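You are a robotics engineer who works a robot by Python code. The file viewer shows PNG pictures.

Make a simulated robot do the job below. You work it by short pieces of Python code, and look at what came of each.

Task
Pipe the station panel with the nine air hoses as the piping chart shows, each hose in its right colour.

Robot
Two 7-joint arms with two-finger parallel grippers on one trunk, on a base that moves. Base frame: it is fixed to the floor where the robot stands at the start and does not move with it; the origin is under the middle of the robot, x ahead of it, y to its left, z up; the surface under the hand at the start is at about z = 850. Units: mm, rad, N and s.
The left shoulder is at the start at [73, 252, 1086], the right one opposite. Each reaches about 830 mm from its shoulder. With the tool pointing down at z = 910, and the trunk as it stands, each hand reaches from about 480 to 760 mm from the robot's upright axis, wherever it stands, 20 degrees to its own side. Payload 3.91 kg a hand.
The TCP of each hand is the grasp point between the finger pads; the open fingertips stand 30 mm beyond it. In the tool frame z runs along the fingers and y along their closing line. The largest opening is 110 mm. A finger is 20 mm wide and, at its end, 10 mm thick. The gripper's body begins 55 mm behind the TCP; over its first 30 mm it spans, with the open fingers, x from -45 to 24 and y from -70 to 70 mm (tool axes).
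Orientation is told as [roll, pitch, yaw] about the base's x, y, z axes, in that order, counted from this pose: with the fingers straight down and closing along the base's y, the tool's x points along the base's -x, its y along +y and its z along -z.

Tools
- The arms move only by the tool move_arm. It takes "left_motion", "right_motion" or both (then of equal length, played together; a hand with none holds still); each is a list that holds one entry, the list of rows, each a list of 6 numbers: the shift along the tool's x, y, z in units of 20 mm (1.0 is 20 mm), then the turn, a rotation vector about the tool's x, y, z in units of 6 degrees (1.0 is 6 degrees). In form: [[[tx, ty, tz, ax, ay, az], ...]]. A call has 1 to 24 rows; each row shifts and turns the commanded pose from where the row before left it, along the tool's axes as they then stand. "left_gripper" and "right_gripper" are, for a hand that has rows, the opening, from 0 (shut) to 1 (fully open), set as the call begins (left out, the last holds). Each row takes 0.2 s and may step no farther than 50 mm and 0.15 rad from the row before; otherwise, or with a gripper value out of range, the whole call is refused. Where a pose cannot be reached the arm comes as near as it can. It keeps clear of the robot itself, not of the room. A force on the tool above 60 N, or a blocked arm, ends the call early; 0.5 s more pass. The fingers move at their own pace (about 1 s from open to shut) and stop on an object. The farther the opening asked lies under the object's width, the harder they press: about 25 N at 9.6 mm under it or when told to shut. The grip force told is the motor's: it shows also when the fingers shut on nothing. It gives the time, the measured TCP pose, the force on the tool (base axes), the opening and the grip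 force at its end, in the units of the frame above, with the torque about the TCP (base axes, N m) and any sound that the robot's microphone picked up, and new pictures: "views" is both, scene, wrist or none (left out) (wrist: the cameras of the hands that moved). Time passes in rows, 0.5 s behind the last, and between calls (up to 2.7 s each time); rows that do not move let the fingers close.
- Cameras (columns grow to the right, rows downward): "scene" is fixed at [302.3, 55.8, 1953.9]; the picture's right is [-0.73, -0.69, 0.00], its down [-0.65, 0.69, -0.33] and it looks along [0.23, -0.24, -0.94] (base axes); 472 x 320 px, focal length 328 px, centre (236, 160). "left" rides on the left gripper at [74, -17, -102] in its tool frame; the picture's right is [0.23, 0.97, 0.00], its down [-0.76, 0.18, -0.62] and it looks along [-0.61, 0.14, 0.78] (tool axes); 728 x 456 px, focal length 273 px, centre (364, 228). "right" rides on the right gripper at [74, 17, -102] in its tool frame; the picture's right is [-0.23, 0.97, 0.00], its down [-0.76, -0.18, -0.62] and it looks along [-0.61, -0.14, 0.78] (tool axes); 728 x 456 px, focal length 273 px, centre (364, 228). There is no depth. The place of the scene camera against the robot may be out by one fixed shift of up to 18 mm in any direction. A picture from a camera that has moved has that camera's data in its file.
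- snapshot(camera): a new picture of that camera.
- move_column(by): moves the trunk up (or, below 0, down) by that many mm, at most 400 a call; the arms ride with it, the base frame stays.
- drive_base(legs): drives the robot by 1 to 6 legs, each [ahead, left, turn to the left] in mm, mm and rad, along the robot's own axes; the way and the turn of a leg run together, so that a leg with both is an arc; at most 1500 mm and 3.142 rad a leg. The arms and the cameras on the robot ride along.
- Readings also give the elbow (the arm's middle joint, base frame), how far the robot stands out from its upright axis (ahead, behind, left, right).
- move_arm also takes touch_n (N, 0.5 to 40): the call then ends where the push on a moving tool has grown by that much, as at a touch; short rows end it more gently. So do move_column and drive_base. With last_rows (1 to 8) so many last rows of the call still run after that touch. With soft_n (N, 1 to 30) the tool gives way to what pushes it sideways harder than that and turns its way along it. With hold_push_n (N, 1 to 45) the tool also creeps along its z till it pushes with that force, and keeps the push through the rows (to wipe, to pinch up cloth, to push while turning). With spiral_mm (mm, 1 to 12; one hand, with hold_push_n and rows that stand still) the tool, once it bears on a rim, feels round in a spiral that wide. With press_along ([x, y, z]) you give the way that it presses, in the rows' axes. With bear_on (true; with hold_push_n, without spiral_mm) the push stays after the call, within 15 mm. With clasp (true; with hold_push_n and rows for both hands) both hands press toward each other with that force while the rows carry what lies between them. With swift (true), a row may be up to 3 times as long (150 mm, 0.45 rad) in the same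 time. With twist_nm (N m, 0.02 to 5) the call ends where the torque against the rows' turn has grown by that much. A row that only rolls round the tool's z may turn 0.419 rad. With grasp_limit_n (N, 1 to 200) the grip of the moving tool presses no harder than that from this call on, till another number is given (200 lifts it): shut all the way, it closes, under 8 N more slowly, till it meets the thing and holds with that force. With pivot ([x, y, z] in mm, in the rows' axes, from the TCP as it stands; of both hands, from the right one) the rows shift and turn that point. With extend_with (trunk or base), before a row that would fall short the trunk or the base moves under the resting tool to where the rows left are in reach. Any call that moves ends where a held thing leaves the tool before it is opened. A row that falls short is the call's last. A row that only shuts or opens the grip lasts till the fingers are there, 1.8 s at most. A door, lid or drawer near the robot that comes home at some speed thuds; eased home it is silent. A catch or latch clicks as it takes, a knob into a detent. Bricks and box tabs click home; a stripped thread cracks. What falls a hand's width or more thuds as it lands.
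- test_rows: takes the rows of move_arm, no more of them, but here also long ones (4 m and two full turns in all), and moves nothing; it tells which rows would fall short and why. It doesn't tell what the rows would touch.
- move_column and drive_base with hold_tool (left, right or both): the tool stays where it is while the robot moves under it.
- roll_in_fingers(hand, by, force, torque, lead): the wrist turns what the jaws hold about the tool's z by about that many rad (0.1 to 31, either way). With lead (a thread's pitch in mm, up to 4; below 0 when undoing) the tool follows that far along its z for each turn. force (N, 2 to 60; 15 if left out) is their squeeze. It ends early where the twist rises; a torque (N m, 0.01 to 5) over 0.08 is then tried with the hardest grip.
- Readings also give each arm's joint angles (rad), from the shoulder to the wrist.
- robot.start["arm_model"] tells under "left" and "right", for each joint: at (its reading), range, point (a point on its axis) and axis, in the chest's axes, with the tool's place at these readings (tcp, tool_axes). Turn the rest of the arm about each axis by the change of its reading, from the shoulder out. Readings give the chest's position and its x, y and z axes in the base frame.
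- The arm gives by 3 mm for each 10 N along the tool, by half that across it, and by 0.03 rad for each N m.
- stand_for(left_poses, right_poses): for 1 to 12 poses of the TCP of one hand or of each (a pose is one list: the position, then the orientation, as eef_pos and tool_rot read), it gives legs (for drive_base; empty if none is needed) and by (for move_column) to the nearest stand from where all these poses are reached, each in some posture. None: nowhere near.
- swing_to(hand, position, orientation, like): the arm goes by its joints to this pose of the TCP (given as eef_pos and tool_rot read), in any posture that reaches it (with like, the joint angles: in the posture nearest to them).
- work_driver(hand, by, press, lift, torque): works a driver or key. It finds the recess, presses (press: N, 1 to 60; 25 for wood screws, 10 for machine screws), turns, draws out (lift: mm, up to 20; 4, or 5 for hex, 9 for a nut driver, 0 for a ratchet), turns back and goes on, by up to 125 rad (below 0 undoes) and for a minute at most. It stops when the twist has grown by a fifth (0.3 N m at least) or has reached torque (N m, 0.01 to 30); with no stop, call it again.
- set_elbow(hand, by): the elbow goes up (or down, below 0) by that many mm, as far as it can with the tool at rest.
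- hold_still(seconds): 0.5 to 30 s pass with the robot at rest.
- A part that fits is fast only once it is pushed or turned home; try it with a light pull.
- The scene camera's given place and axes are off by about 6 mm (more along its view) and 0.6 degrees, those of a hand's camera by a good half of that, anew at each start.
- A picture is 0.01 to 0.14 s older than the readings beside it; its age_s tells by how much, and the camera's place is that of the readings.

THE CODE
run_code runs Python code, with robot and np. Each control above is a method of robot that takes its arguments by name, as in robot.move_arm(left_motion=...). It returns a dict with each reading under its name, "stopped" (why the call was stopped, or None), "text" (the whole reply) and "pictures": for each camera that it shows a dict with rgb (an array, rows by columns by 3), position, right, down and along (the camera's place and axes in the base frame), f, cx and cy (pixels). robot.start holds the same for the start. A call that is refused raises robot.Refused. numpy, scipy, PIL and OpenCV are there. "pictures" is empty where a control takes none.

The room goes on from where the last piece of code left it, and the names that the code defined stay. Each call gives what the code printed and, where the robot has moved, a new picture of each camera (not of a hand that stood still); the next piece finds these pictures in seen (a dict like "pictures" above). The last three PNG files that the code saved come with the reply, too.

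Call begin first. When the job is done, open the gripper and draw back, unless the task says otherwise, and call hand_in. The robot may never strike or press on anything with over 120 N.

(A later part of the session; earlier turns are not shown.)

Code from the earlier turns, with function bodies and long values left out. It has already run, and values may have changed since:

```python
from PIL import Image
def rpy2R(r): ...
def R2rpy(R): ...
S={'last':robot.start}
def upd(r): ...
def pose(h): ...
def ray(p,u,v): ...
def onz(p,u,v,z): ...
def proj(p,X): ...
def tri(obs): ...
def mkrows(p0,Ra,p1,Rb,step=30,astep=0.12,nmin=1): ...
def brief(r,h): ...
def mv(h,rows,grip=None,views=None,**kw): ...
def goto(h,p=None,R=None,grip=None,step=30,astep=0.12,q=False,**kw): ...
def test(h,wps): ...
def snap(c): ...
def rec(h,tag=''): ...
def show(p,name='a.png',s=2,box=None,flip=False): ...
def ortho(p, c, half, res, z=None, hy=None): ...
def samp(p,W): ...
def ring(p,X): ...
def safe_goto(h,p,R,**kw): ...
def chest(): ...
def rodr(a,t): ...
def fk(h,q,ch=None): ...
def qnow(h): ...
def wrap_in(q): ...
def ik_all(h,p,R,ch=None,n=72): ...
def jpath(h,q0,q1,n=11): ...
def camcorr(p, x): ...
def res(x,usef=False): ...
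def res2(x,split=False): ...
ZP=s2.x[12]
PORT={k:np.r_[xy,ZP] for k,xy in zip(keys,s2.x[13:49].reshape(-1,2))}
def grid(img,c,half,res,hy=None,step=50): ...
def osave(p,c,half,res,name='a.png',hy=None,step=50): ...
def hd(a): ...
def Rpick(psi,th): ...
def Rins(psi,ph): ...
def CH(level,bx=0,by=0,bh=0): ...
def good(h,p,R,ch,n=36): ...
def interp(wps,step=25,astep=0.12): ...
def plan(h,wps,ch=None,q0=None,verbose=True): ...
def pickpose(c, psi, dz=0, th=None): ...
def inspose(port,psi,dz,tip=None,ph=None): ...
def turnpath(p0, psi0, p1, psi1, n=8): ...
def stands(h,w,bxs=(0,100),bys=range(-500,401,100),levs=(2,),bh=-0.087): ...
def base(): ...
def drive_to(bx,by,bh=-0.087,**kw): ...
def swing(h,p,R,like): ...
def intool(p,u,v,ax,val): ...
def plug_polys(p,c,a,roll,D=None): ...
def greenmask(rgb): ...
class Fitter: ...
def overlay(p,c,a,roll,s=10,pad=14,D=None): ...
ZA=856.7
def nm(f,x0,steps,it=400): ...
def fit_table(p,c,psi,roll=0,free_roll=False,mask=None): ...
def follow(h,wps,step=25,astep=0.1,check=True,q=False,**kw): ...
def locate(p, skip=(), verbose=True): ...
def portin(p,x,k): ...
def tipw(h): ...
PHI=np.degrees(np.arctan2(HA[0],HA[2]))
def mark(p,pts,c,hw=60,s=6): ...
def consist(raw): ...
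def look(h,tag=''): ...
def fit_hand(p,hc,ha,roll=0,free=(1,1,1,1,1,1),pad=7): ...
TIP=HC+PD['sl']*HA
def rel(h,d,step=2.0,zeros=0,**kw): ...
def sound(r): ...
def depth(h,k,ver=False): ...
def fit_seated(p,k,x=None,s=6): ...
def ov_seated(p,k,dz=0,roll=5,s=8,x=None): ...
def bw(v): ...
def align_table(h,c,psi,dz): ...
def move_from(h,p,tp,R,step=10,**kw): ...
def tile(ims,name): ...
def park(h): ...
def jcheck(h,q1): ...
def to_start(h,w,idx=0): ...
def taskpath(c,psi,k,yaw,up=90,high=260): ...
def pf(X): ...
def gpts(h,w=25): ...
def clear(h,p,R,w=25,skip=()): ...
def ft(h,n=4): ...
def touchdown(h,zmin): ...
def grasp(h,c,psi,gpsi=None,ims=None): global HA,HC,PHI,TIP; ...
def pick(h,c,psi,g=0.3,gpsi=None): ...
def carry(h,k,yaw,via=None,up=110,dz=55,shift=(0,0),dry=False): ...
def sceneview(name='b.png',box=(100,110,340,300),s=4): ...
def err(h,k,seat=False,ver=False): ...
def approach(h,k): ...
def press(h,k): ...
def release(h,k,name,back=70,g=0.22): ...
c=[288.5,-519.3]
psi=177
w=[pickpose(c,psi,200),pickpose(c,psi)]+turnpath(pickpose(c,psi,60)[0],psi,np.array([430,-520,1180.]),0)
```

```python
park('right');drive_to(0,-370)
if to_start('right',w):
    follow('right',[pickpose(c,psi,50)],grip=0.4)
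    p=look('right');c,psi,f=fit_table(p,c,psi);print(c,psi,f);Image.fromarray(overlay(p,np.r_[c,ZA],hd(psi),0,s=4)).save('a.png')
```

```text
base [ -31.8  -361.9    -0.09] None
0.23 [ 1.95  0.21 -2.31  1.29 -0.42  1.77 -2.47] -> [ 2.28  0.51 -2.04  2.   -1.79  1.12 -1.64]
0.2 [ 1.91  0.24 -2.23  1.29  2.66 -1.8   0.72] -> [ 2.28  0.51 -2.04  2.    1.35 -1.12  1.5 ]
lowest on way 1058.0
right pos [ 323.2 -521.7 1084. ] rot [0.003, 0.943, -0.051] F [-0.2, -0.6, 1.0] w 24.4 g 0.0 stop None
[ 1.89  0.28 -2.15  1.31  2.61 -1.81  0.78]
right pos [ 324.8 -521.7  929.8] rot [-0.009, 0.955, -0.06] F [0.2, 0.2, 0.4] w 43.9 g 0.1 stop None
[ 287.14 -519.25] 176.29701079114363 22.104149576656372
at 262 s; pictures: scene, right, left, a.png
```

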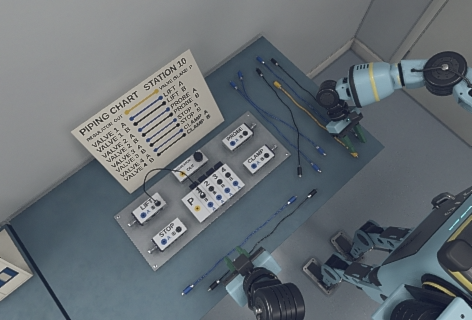

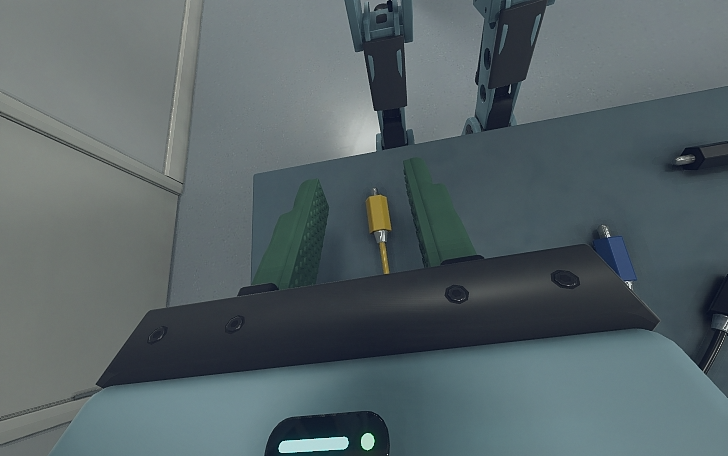

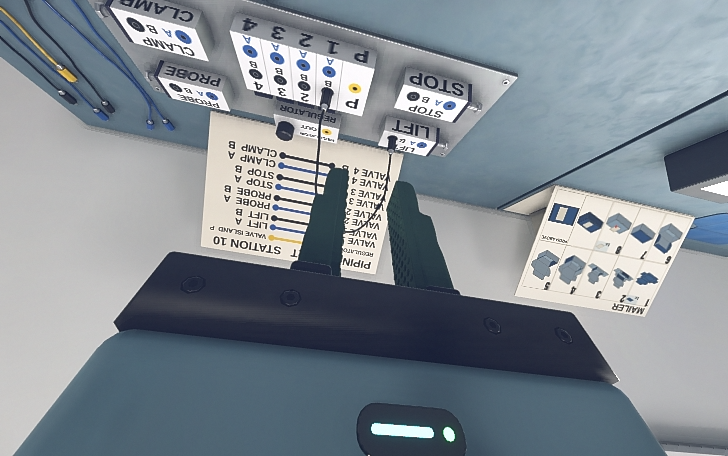

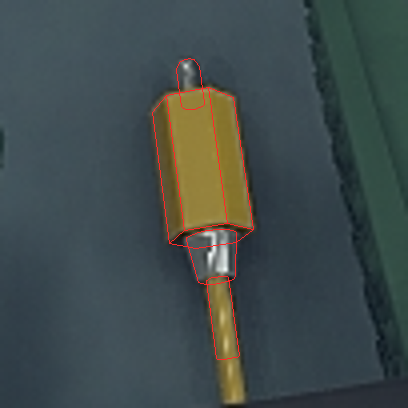

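```python
if pick('right',c,psi,g=0.28):
    p,R=pose('right');psi=np.degrees(np.arctan2(R[1,2],R[0,2]))
    follow('right',turnpath(p+[15,0,25],psi,np.array([430,-520,1200.]),0),touch_n=7)
    sceneview(box=(200,20,420,220))
```

```text
fit [ 287.39 -519.23] 176.2 22.4 {'finger': (159.3, 'plate'), 'body': (20.3, 'table'), 'cam': (129.8, 'table')}
fit [ 287.96 -519.74] 176.4 23.2
touch [0.17, -0.56, 2.72] z 875.0 hc [ 5.4   0.03 39.94] 176.6
width 14.7 25.1 HC [ 5.21 -0.43 39.84] [ 0.58 -0.01  0.81]
in hand [ 5.22 -0.51 39.59 34.89 -0.42 -0.12] 31.1 None
right pos [ 433.4 -520.6 1199.1] rot [0.002, -0.613, -0.063] F [0.7, -0.4, 0.3] w 14.7 g 24.8 stop None
at 291 s; pictures: scene, right, a.png, b.png
```

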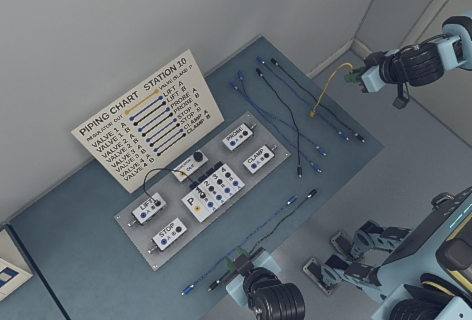

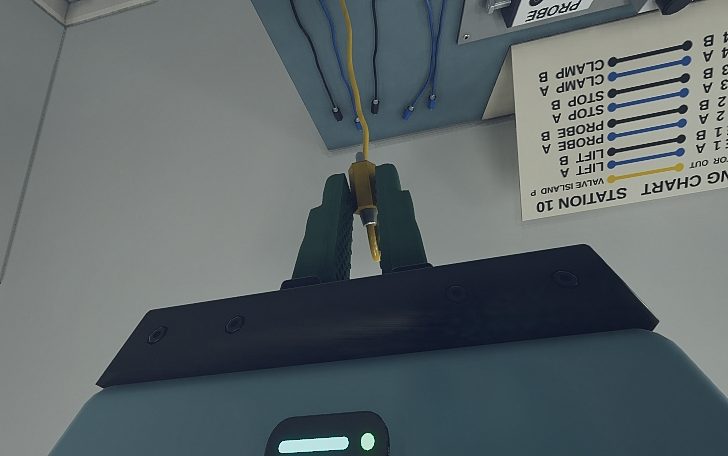

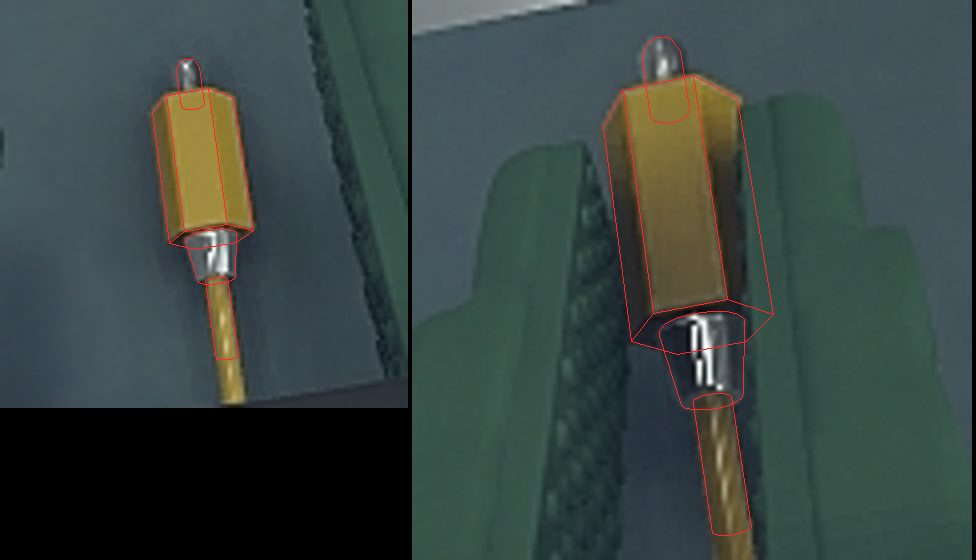

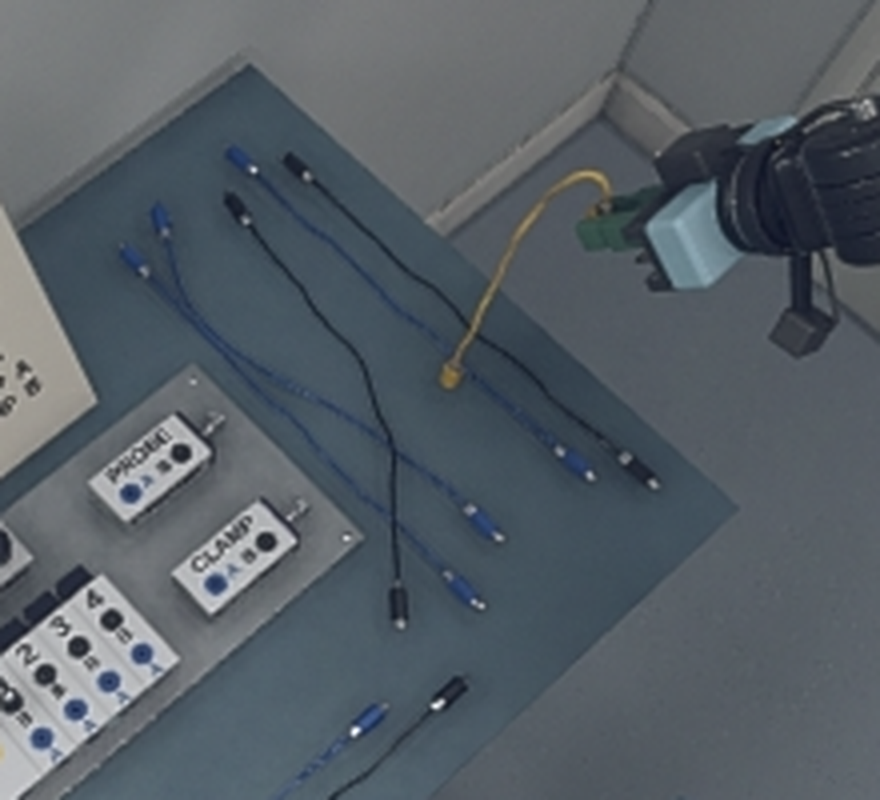

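```python
def ony(p,u,v,y):
    o,d=ray(p,u,v);return o+d*(y-o[1])/d[1]
# scene camera offset from known ports
s_=snap('scene')
for k,uv in dict(PROBEA=(200+131/4,20+494/4),CLAMPA=(200+215/4,20+584/4),CLAMPB=(200+266/4,20+541/4),P=(100+389/4,110+393/4),STOPA=(100+256/4,110+526/4),LIFTA=(100+174/4,110+420/4)).items():print(k,onz(s_,*uv,ZP)-PORT[k])
print(ony(s_,312.5,114.3,-535),tipw('right'))
```

```text
PROBEA [-18.59  -8.74  -0.  ]
CLAMPA [-18.47  -7.95  -0.  ]
CLAMPB [-18.86  -9.45  -0.  ]
P [-16.54  -6.1   -0.  ]
STOPA [-16.05  -5.06  -0.  ]
LIFTA [-15.05  -6.14  -0.  ]
[ 478.52 -535.    883.84] [ 451.97 -522.14 1154.22]
at 292 s; pictures: none, as the robot has not moved
```

```python
def scene():
    s=dict(snap('scene'));s['position']=s['position']+np.array([17.3,7.2,0]);return s
follow('left',[(np.array([330,-120,1130.]),Rins(-65,30))])
pl=look('left');s_=scene();show(pl,'a.png',2,(0,0,728,300))
```

```text
left pos [ 330.9 -119.6 1128.1] rot [0.011, -0.531, -1.14] F [-0.6, 0.4, -0.1] w 24.3 g 0.0 stop None
at 295 s; pictures: scene, left, a.png
```

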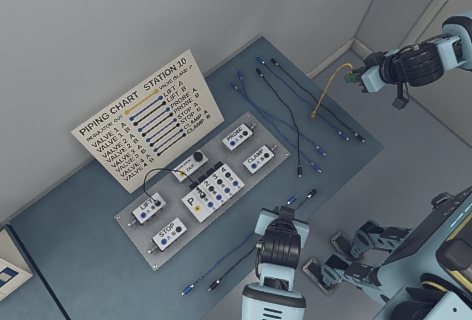

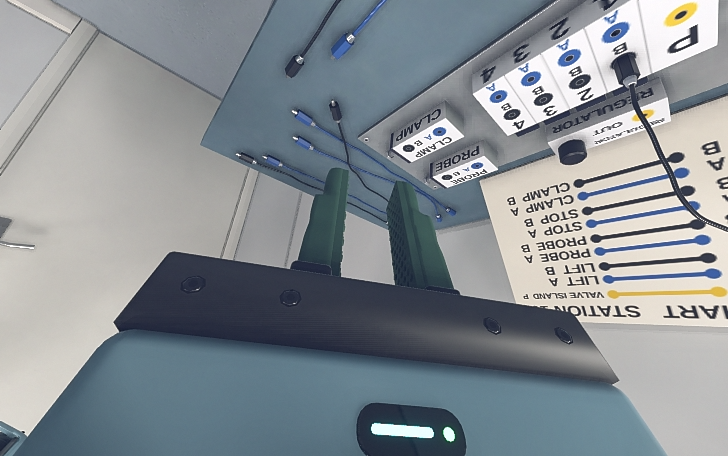

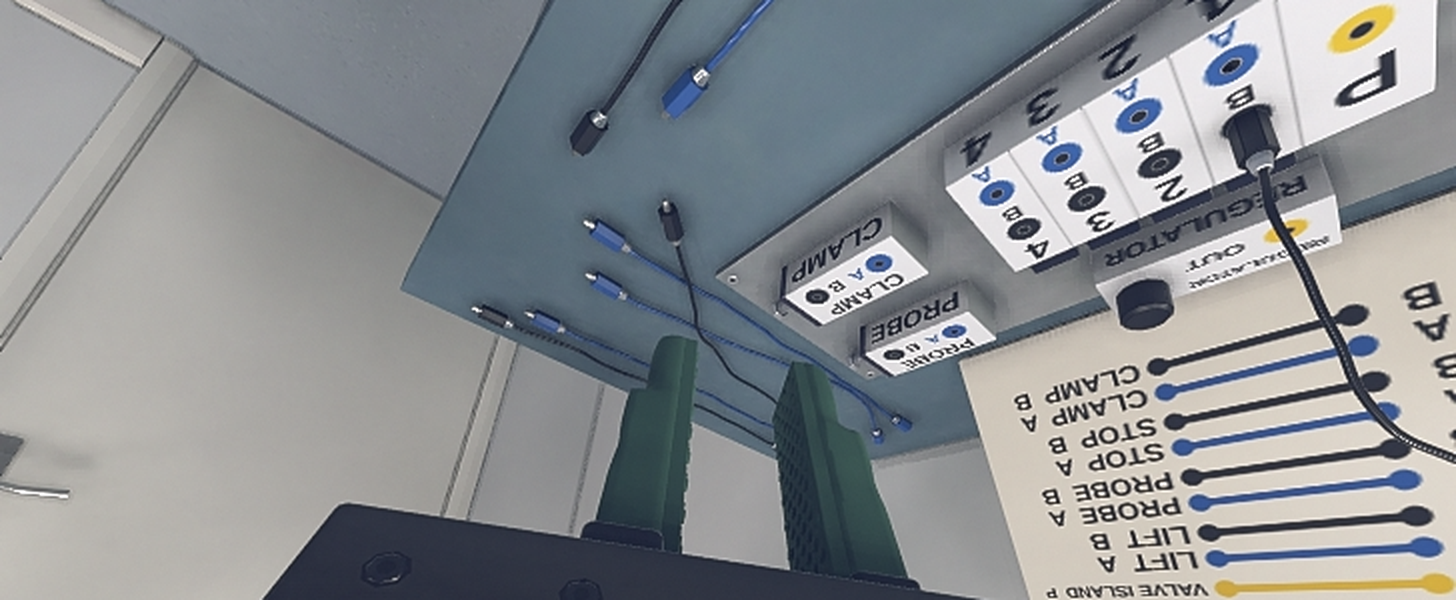

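```python
mv('left',[[0]*6],1.0)
pl=look('left');s_=scene()
f=pl['rgb'].astype(float);m=(f[...,0]>f[...,2]*1.8)&(f[...,1]>f[...,2]*1.5)&(f[...,0]>70);m[:,450:]=0
vv,uu=np.nonzero(m);print(vv.min(),uu[vv<vv.min()+12].mean())
X,e=tri([(pl,uu[vv<vv.min()+12].mean()+.5,vv.min()+6),(s_,312.5,114.3)]);print(X,e)
```

```text
185 328.57142857142856
[ 495.72 -526.72  885.58] [array([-0.1, -0. ]), array([-0.1, -0. ])]
at 297 s; pictures: scene, left
```

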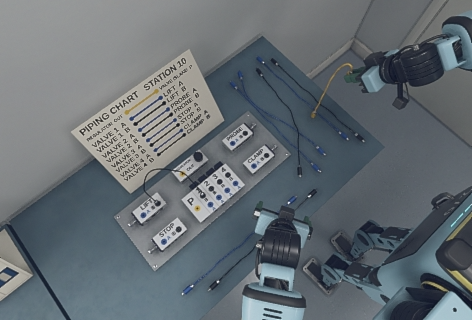

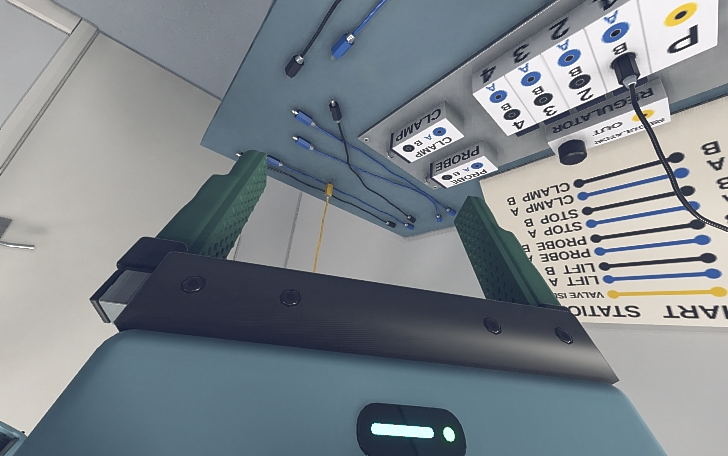

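```python
p,R=pose('right')
follow('right',[(p+[0,0,50],R),(p+[-70,0,50],R)],step=10)
park('left')
drive_to(0,0)
print(pose('right')[0],tipw('right'))
w=[(np.array([385,-195,1235.]),Rins(-50,PHI)),(np.array([385,-195,1180.]),Rins(-50,PHI)),(np.array([400,-60,1080.]),Rins(-50,PHI)),(np.array([440,-10,1030.]),Rins(-40,PHI)),inspose(PORT['P'],-20,55,TIP,PHI),inspose(PORT['P'],-20,-9,TIP,PHI)]
o=plan('right',[pose('right')]+w);print(qnow('right'));print(test('right',w)['text'])
```

```text
right pos [ 362.6 -522.4 1250.3] rot [0.003, -0.611, -0.062] F [-0.6, -0.3, -0.3] w 14.7 g 24.5 stop None
base [ 2.   -2.   -0.09] None
[ 396.1 -160.  1249.3] [ 414.58 -161.47 1204.38]
no ik at 23 25 [533.93   7.19 949.85]
[ 2.57  0.56 -2.04  2.17  1.58 -1.16  1.52]
every row is in reach
at 306 s; pictures: scene, right, left
```

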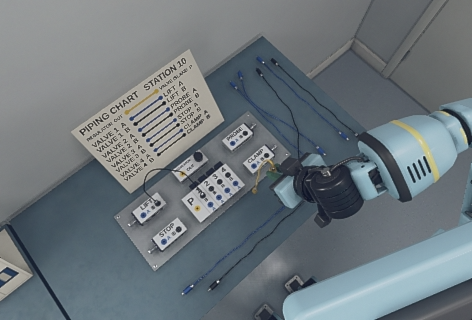

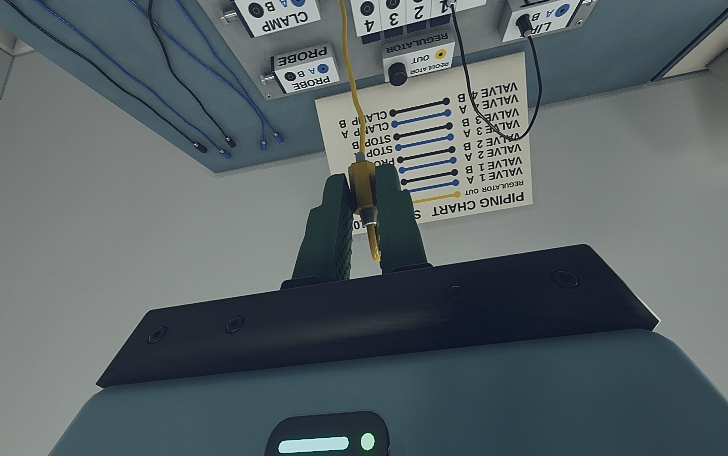

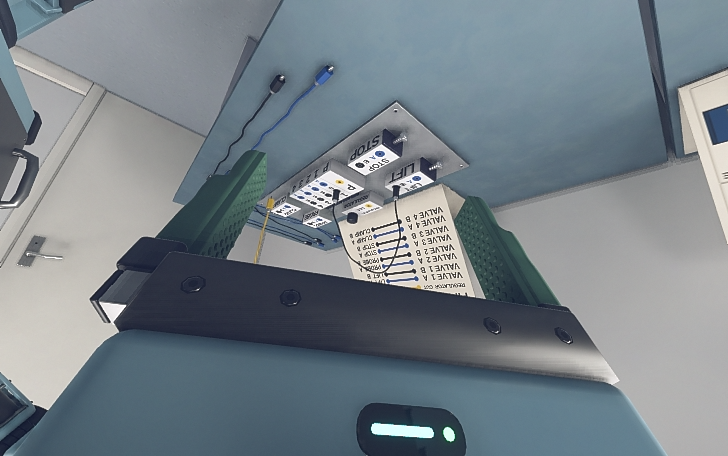

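```python
drive_to(0,100)
w=[(np.array([378,-178,1245.]),Rins(-50,PHI)),(np.array([378,-178,1188.]),Rins(-50,PHI)),(np.array([382,-135,1140.]),Rins(-50,PHI)),(np.array([392,-60,1070.]),Rins(-50,PHI)),(np.array([430,-10,1020.]),Rins(-45,PHI))]
follow('right',w,step=12)
p=look('right');show(p,'a.png',2,(0,0,728,300),flip=True);sceneview()
```

```text
base [  6.6  100.1   -0.09] None
right pos [ 427.1  -10.7 1024.1] rot [0.004, -0.608, -0.789] F [0.8, 0.9, 0.0] w 14.7 g 25.0 stop None
at 319 s; pictures: scene, right, left, a.png, b.png
```

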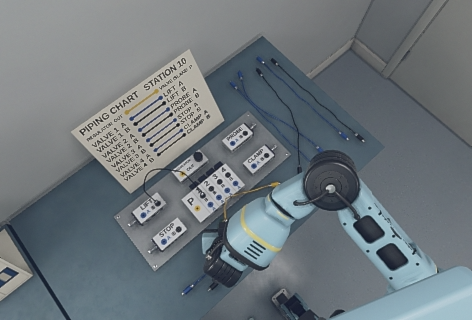

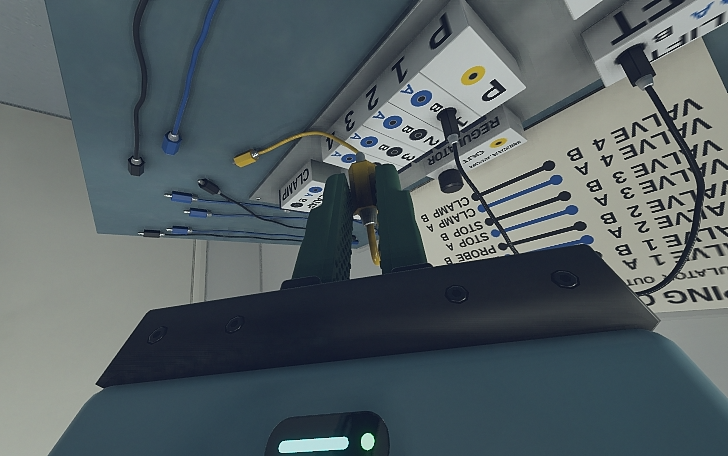

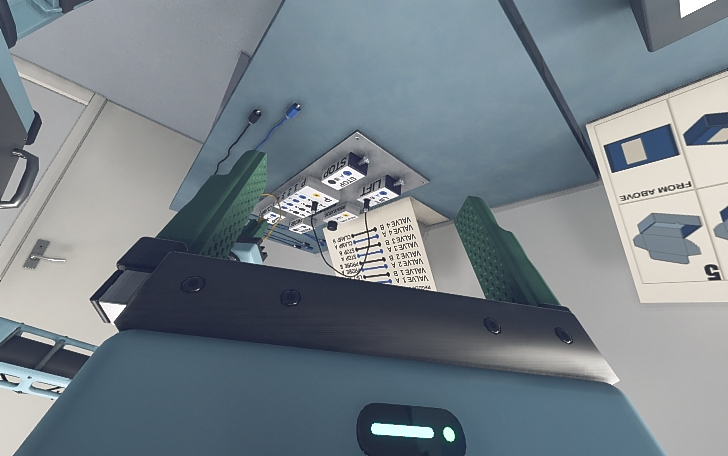

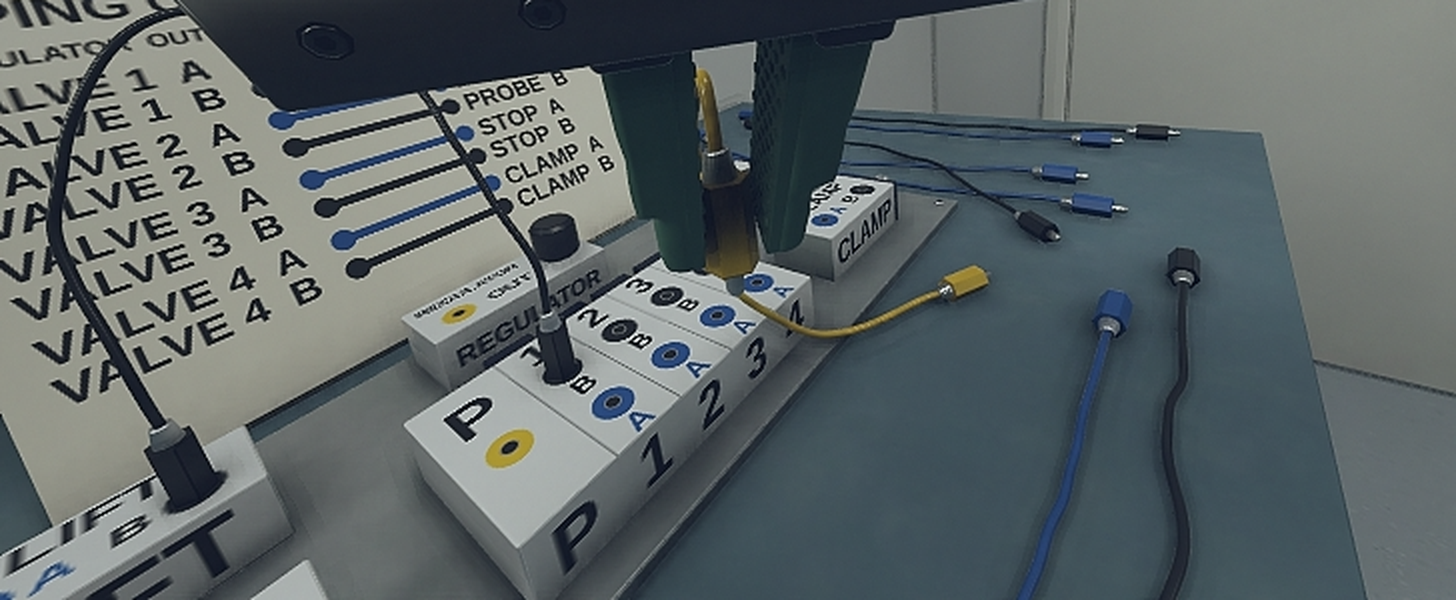

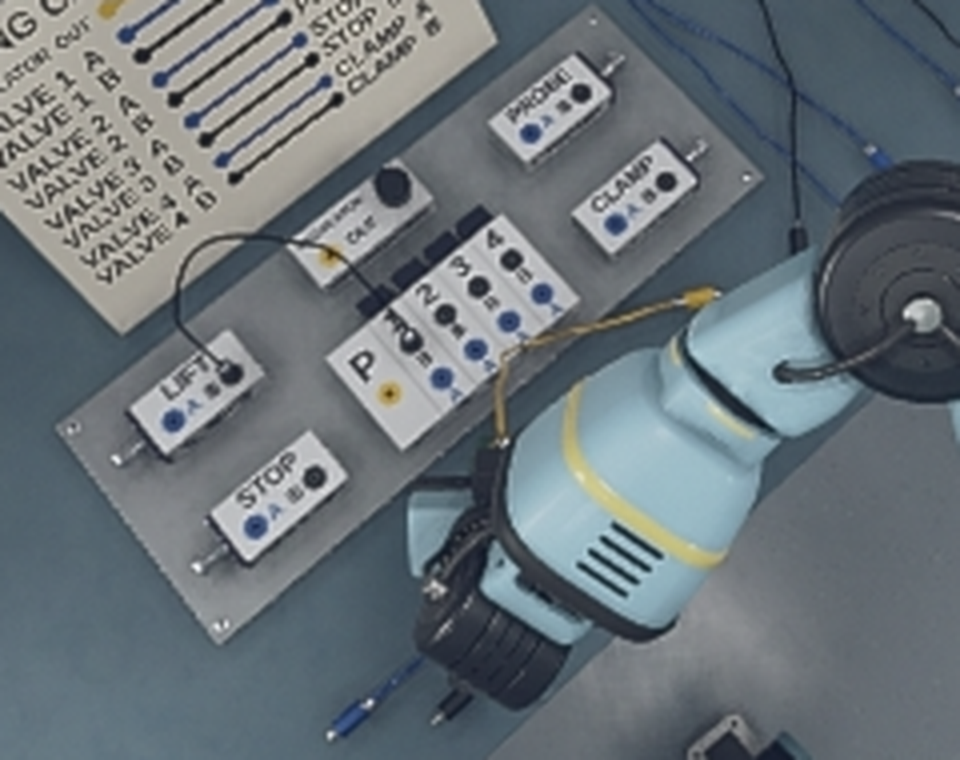

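```python
S['pi']=-40
print(clear('right',*inspose(PORT['P'],-40,-9.4,TIP,PHI),25))
r=follow('right',[inspose(PORT['P'],-40,50,TIP,PHI)],step=12,touch_n=6)
if r and not r['stopped'] and approach('right','P') and press('right','P'):
    release('right','P','Y')
    p,R=pose('right');follow('right',[(p-R[:,2]*40+[-40,20,0],R),(np.array([400,20,1100.]),Rins(-45,15))],touch_n=6)
    p=look('right');osave(p,[450,-170,ZA],110,0.3,'c.png',hy=170);sceneview()
```

```text
{'finger': (5.2, 'island'), 'body': (66.9, 'STOP'), 'cam': (86.5, 'STOP')}
right pos [537.2  14.2 989.2] rot [-0.006, -0.612, -0.693] F [-0.5, -0.6, -0.2] w 14.7 g 25.0 stop None
rings ['P', '1A', '2A', '2B', '4A', 'OUT', 'CLAMPB', 'PROBEA'] d [0.07 1.35 1.49] rot [0.0004, -0.0003, 0.0004] rms 0.04
rings ['P', '1A', '2A', '3B', 'CLAMPA', 'CLAMPB', 'PROBEB'] d [-0.64  0.72  1.04] rot [0.0, -0.0004, 0.001] rms 0.03
d [-0.15  0.46 15.02]
rings ['P', '1A', '2A', '3B', '4B', 'OUT'] d [ 0.4   0.15 -0.09] rot [0.0001, -0.0011, 0.0014] rms 0.04
d [-0.05  0.14  5.1 ]
dz -10.1 F [-1.16  0.08  4.71] d [ 0.06  0.15 -3.26] [] 
dz -8 F [-1.3  -0.31  8.83] d [ 0.18 -0.09 -9.33] ['heard: snap'] 
dz -3 F [-2.22 -0.83 15.5 ] d [ 0.19 -0.11 -9.54] [] 
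unloaded [-0.34  0.29  0.56] [ 0.16 -0.08 -9.56]
right pos [505.5  38.5 984.8] rot [-0.005, -0.605, -0.694] F [0.2, -1.2, 0.8] w 24.6 g 0.2 stop None
right pos [ 399.1   20.1 1100.9] rot [0.005, -0.262, -0.784] F [0.4, -0.4, -0.4] w 24.6 g 0.0 stop None
at 353 s; pictures: scene, right, a.png, c.png, b.png
```

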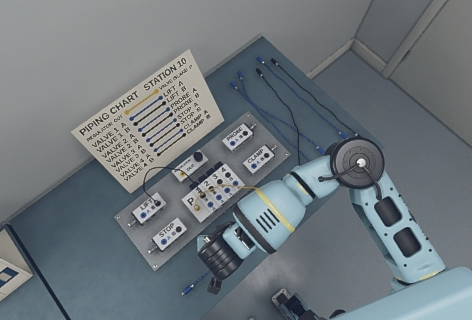

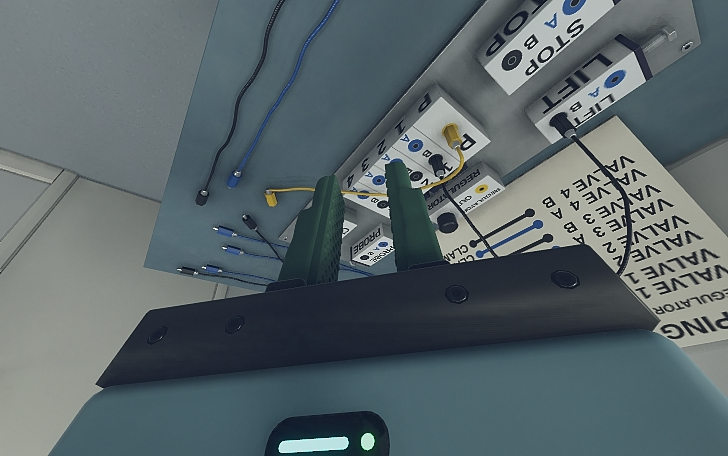

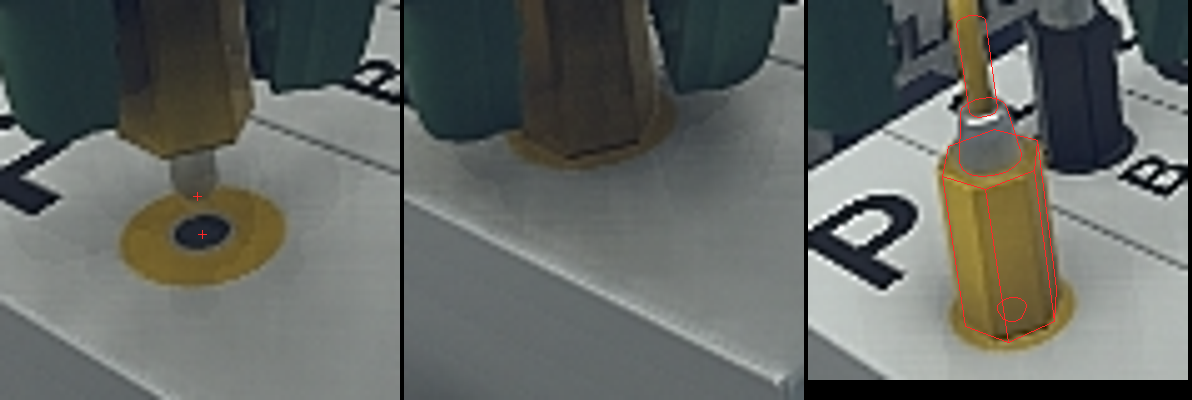

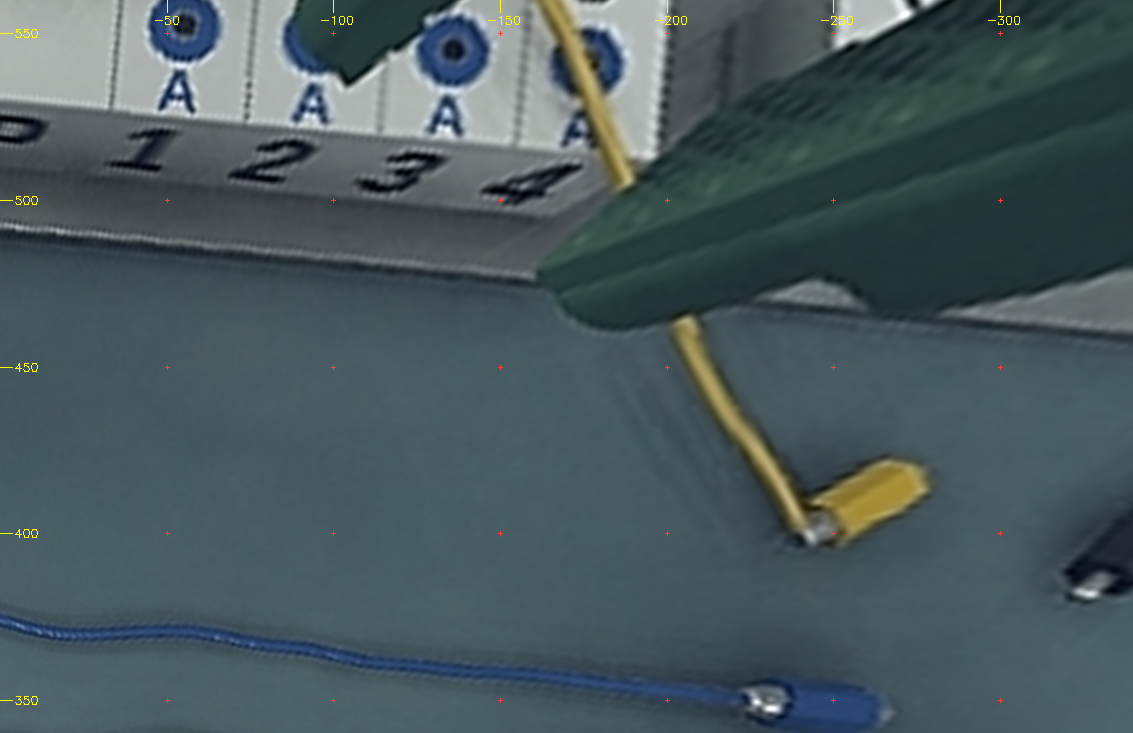

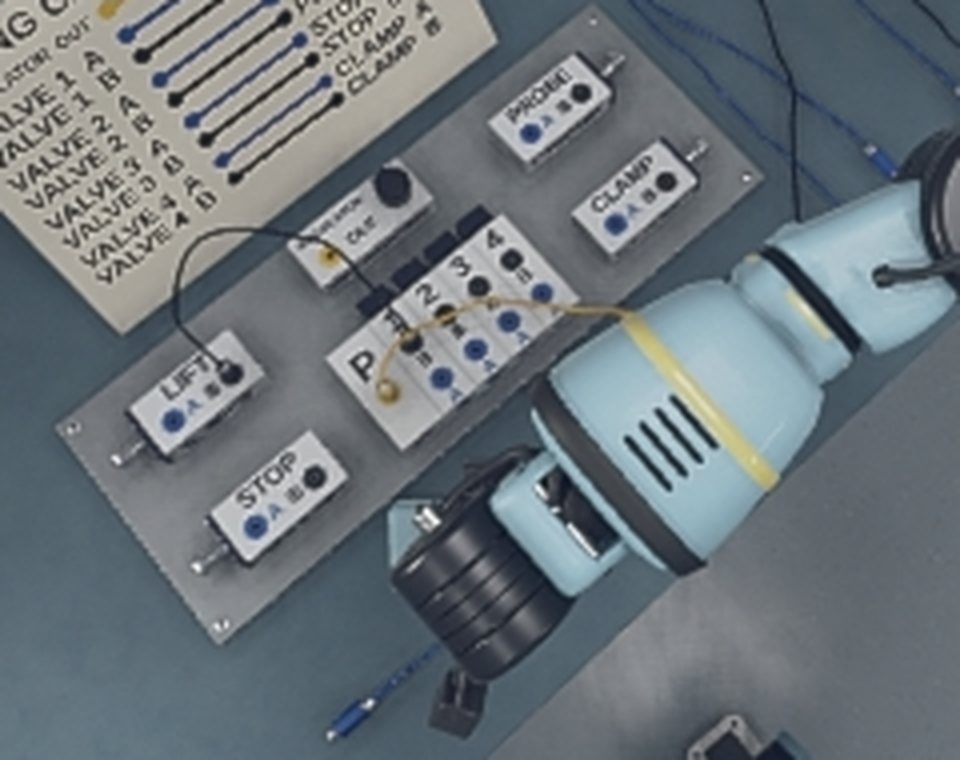

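```python
c=[417,-274];psi=-65
for pi in(100,85,60,40):
    yaw=pi-(psi+180);w=taskpath(c,psi,'OUT',yaw);print(pi,clear('left',*inspose(PORT['OUT'],pi,-9.4)),clear('right',*inspose(PORT['OUT'],pi,-9.4)))
    for h in('left','right'):print('  ',h,stands(h,w,bxs=(0,70),bys=range(-700,301,100))[:2])
```

```text
100 {'finger': (4.9, 'REG'), 'body': (45.8, 'chart'), 'cam': (43.5, 'chart')} {'finger': (4.9, 'REG'), 'body': (45.8, 'chart'), 'cam': (53.9, 'knob')}
   left []
   right []
85 {'finger': (4.9, 'REG'), 'body': (47.4, 'knob'), 'cam': (54.6, 'knob')} {'finger': (4.9, 'REG'), 'body': (47.4, 'knob'), 'cam': (54.8, 'knob')}
   left [(np.float64(0.23), 2, 70, -500, [0.3, 0.6, 0.4, 2.3, -1.6, 1.7, -0.4]), (np.float64(0.08), 2, 70, -400, [0.4, 0.3, 0.1, 2.4, -1.9, 1.8, -0.3])]
   right [(np.float64(0.15), 2, 70, 0, [2.3, 0.3, -2.2, 2.3, 1.5, -1.8, -0.3]), (np.float64(0.08), 2, 70, 100, [2.3, 0.7, -2.3, 2.4, -1.9, 1.9, 2.7])]
60 {'finger': (4.9, 'REG'), 'body': (43.7, 'plug1B'), 'cam': (53.5, 'island')} {'finger': (4.9, 'REG'), 'body': (43.7, 'plug1B'), 'cam': (50.3, 'island')}
   left [(np.float64(0.46), 2, 70, -600, [0.0, 1.0, 0.5, 2.0, -1.3, 1.5, -0.7]), (np.float64(0.23), 2, 0, -400, [0.7, 0.9, -0.4, 2.2, -1.7, 1.2, -0.2])]
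   right [(np.float64(0.2), 2, 0, 100, [2.3, 0.6, -2.3, 2.2, 1.2, -1.8, -0.6]), (np.float64(0.2), 2, 0, 200, [2.2, 1.0, -2.3, 2.2, 0.9, -1.8, -0.9])]
40 {'finger': (4.9, 'REG'), 'body': (31.3, 'plug1B'), 'cam': (50.3, 'island')} {'finger': (4.9, 'REG'), 'body': (31.3, 'plug1B'), 'cam': (50.3, 'island')}
   left [(np.float64(0.46), 2, 0, -500, [0.5, 0.7, 0.1, 2.0, -1.6, 1.5, -0.5]), (np.float64(0.46), 2, 70, -600, [0.0, 1.0, 0.5, 2.0, -1.3, 1.5, -0.7])]
   right [(np.float64(0.3), 2, 0, 300, [2.0, 1.3, -2.0, 2.1, 0.7, -1.7, -1.3]), (np.float64(0.22), 2, 0, 0, [2.3, 0.2, -2.3, 2.0, 1.4, -1.7, -0.5])]
at 353 s; pictures: none, as the robot has not moved
```

```python
w=taskpath(c,psi,'OUT',55-(psi+180))
print(stands('left',w,bxs=(-60,-30,0,30),bys=range(-650,-299,50))[:6])
park('right');park('left')
drive_to(0,-520)
if to_start('left',w):
    follow('left',[pickpose(np.array(c)+10*hd(psi)[:2]*-1,psi,150)],grip=0.5)
    p=look('left');osave(p,[410,-262,ZA],50,0.15,'a.png',hy=70,step=20);sceneview()
```

```text
[(np.float64(0.42), 2, 30, -550, [0.1, 1.3, 0.2, 2.1, -1.2, 1.1, -0.7]), (np.float64(0.36), 2, 30, -500, [0.4, 0.7, 0.2, 2.2, -1.6, 1.6, -0.5]), (np.float64(0.33), 2, 0, -400, [0.6, 0.5, -0.0, 2.2, -1.9, 1.6, -0.3]), (np.float64(0.32), 2, 0, -450, [0.6, 1.1, -0.3, 2.1, -1.5, 1.1, -0.4]), (np.float64(0.3), 2, 0, -350, [0.6, 0.4, -0.1, 2.2, -2.0, 1.7, -0.2]), (np.float64(0.3), 2, 0, -300, [0.6, 0.2, -0.2, 2.2, -2.2, 1.7, -0.2])]
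base [ -45.4 -518.9   -0.1] None
no ik at 30 32 [660.98 -60.53 951.13]
at 362 s; pictures: scene, right, left
```

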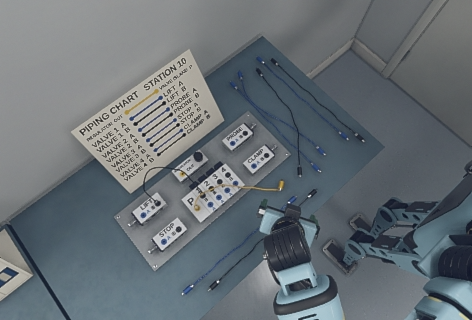

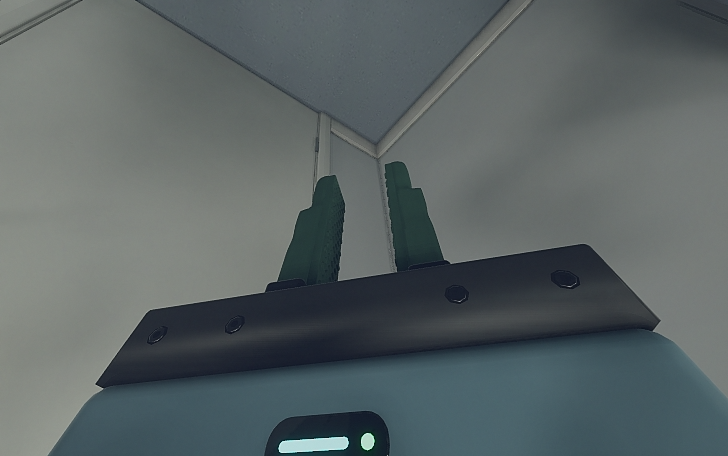

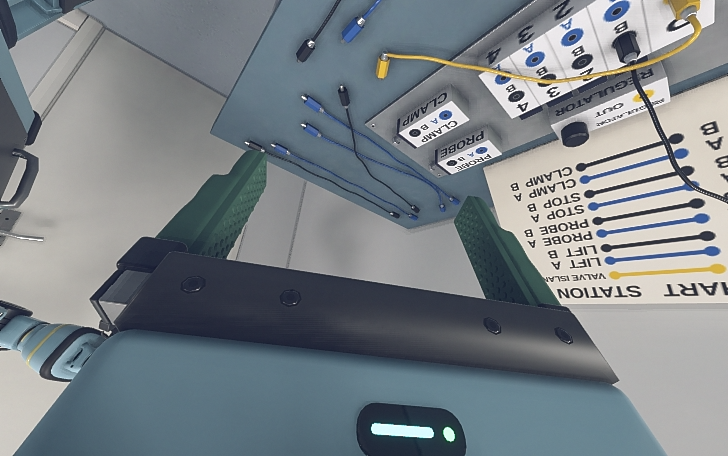

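```python
drive_to(15,-440)
if to_start('left',w):
    follow('left',[pickpose(np.array(c)+10*hd(psi)[:2]*-1,psi,110)],grip=0.5)
    p=look('left');osave(p,[410,-262,ZA],50,0.15,'a.png',hy=70,step=20);sceneview()
```

```text
base [ -21.8 -442.9   -0.1] None
0.32 [ 0.49  0.57  0.11  2.19 -1.77  1.62 -0.37] -> [ 1.47  0.49 -1.78  0.69 -2.11  1.11 -1.61]
0.32 [ 0.48  0.8  -0.02  2.19 -1.67  1.38 -0.33] -> [ 1.47  0.49 -1.78  0.69 -2.11  1.11 -1.61]
0.32 [ 2.16  1.37 -2.14  2.19  1.98 -0.52  2.65] -> [ 1.47  0.49 -1.78  0.69  1.03 -1.11  1.53]
0.24 [ 0.5   0.5   0.15  2.19  1.33 -1.7   2.76] -> [ 1.47  0.49 -1.78  0.69  1.03 -1.11  1.53]
lowest on way 1118.0
left pos [ 401.1 -241.6 1135.9] rot [0.001, 0.96, 2.011] F [-1.2, 0.1, 0.0] w 110.0 g 0.0 stop None
[ 2.04  1.38 -2.01  2.2   1.94 -0.54  2.68]
left pos [ 397.5 -232.4  984. ] rot [0.001, 0.96, 2.011] F [-0.3, 0.3, 0.9] w 54.7 g 0.2 stop None
at 372 s; pictures: scene, right, left, a.png, b.png
```

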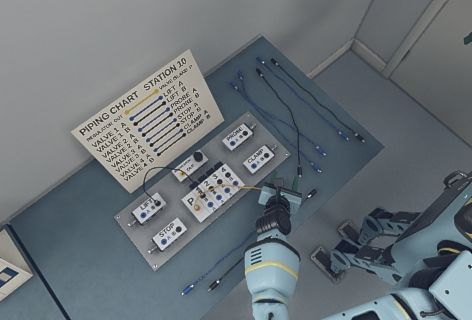

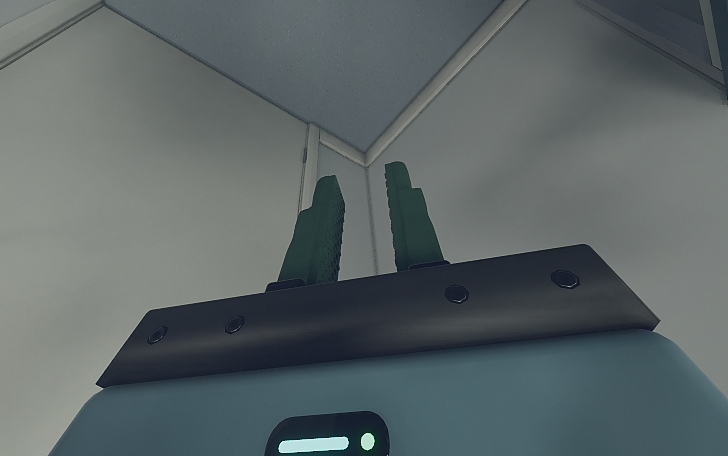

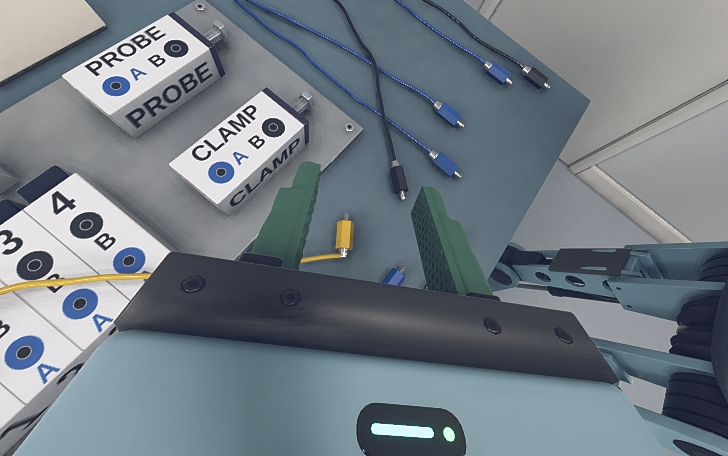

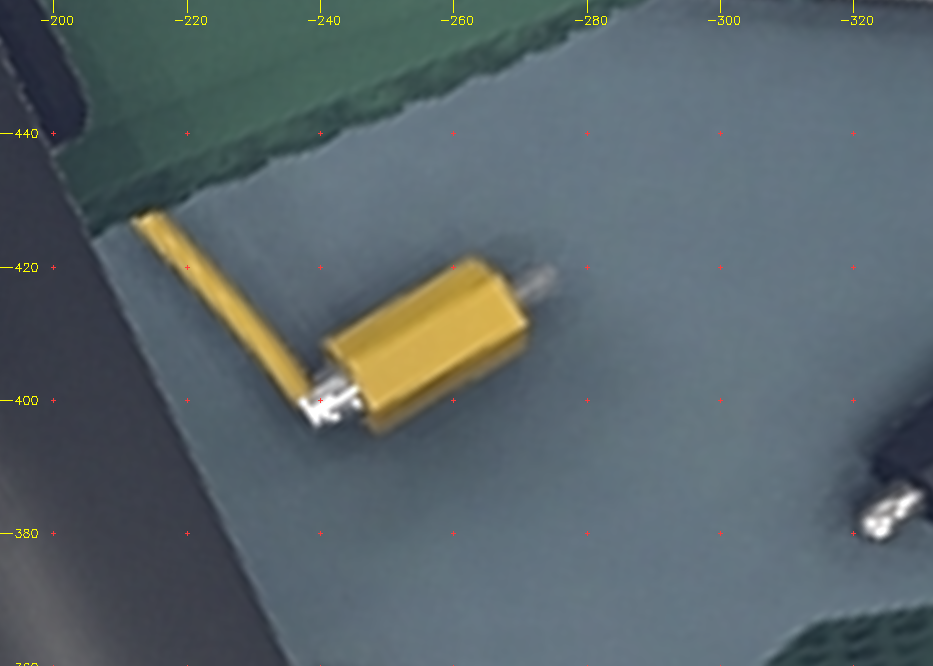

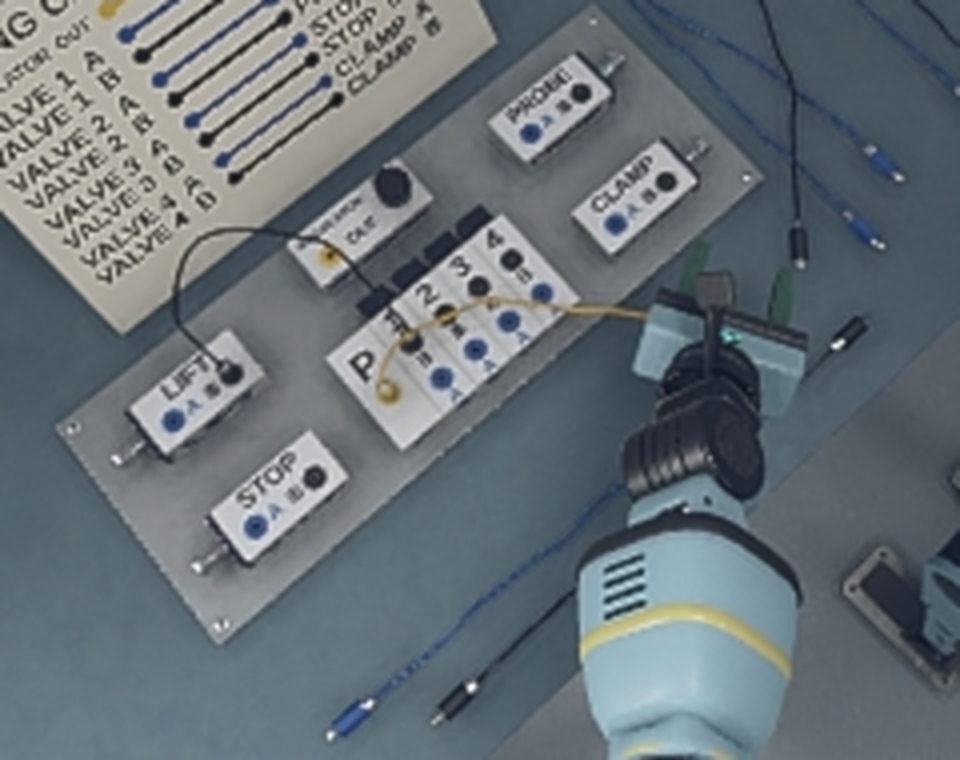

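```python
c=[415,-267];psi=-62
follow('left',[pickpose(c,psi,50)],step=12,touch_n=6)
pick('left',c,psi,g=0.28)
S['c'],S['psi']
print(55-(S['psi']+180));carry('left','OUT',55-(S['psi']+180),up=130,dz=70,shift=(25,25),dry=True)
```

```text
left pos [ 399.3 -234.6  925.2] rot [0.0, 0.96, 2.052] F [-0.6, 0.1, -0.5] w 54.7 g 0.1 stop None
fit [ 414.17 -265.43] -60.6 26.7 {'finger': (37.8, 'plate'), 'body': (20.3, 'table'), 'cam': (127.7, 'island')}
fit [ 414.65 -266.6 ] -60.5 26.6
touch [-0.06, 0.25, 1.52] z 875.4 hc [ 5.   -0.29 39.8 ] -59.7
width 14.6 24.9 HC [ 5.7  -0.93 40.69] [ 0.57 -0.01  0.82]
in hand [ 6.   -1.17 40.48 35.85  0.02  4.5 ] 35.5 None
-65.81245474010493
min clearance (60.5, 'plug1B') ins {'finger': (6.2, 'REG'), 'body': (38.7, 'plug1B'), 'cam': (50.4, 'island')} psi 55
at 388 s; pictures: scene, left, a.png
```

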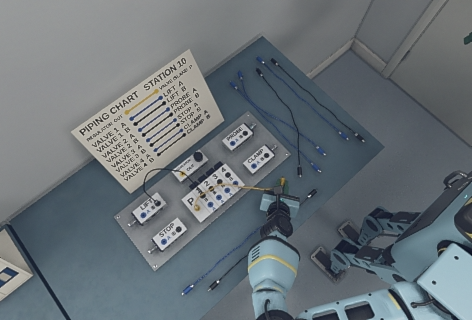

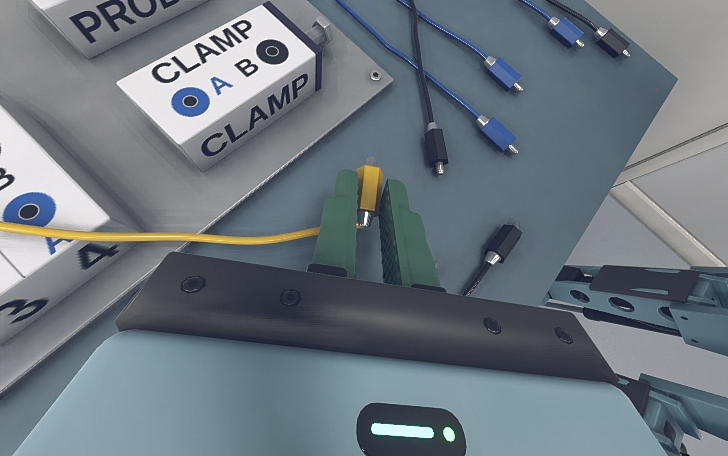

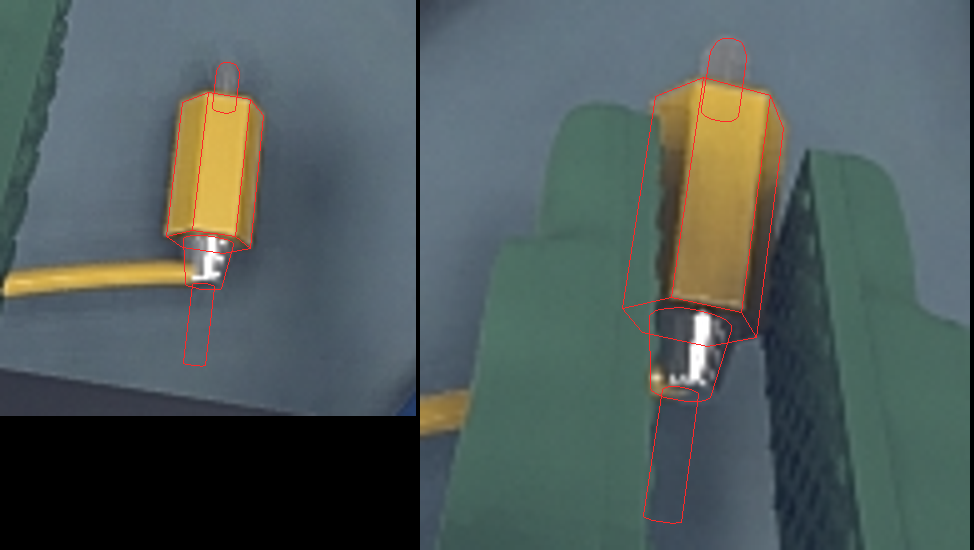

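```python
p,R=pose('left');psi=S['psi'];yaw=55-(psi+180)
w=turnpath(np.r_[p[:2]+[25,25],1000],psi,np.array([590,-160,1040.]),yaw)
follow('left',w,touch_n=6)
p=look('left');show(p,'a.png',2,(0,0,728,300),flip=True);sceneview()
```

```text
left pos [ 591.8 -161.3 1040.6] rot [-0.002, -0.605, 0.957] F [-0.4, 0.6, -0.6] w 14.6 g 25.1 stop None
at 400 s; pictures: scene, left, a.png, b.png
```

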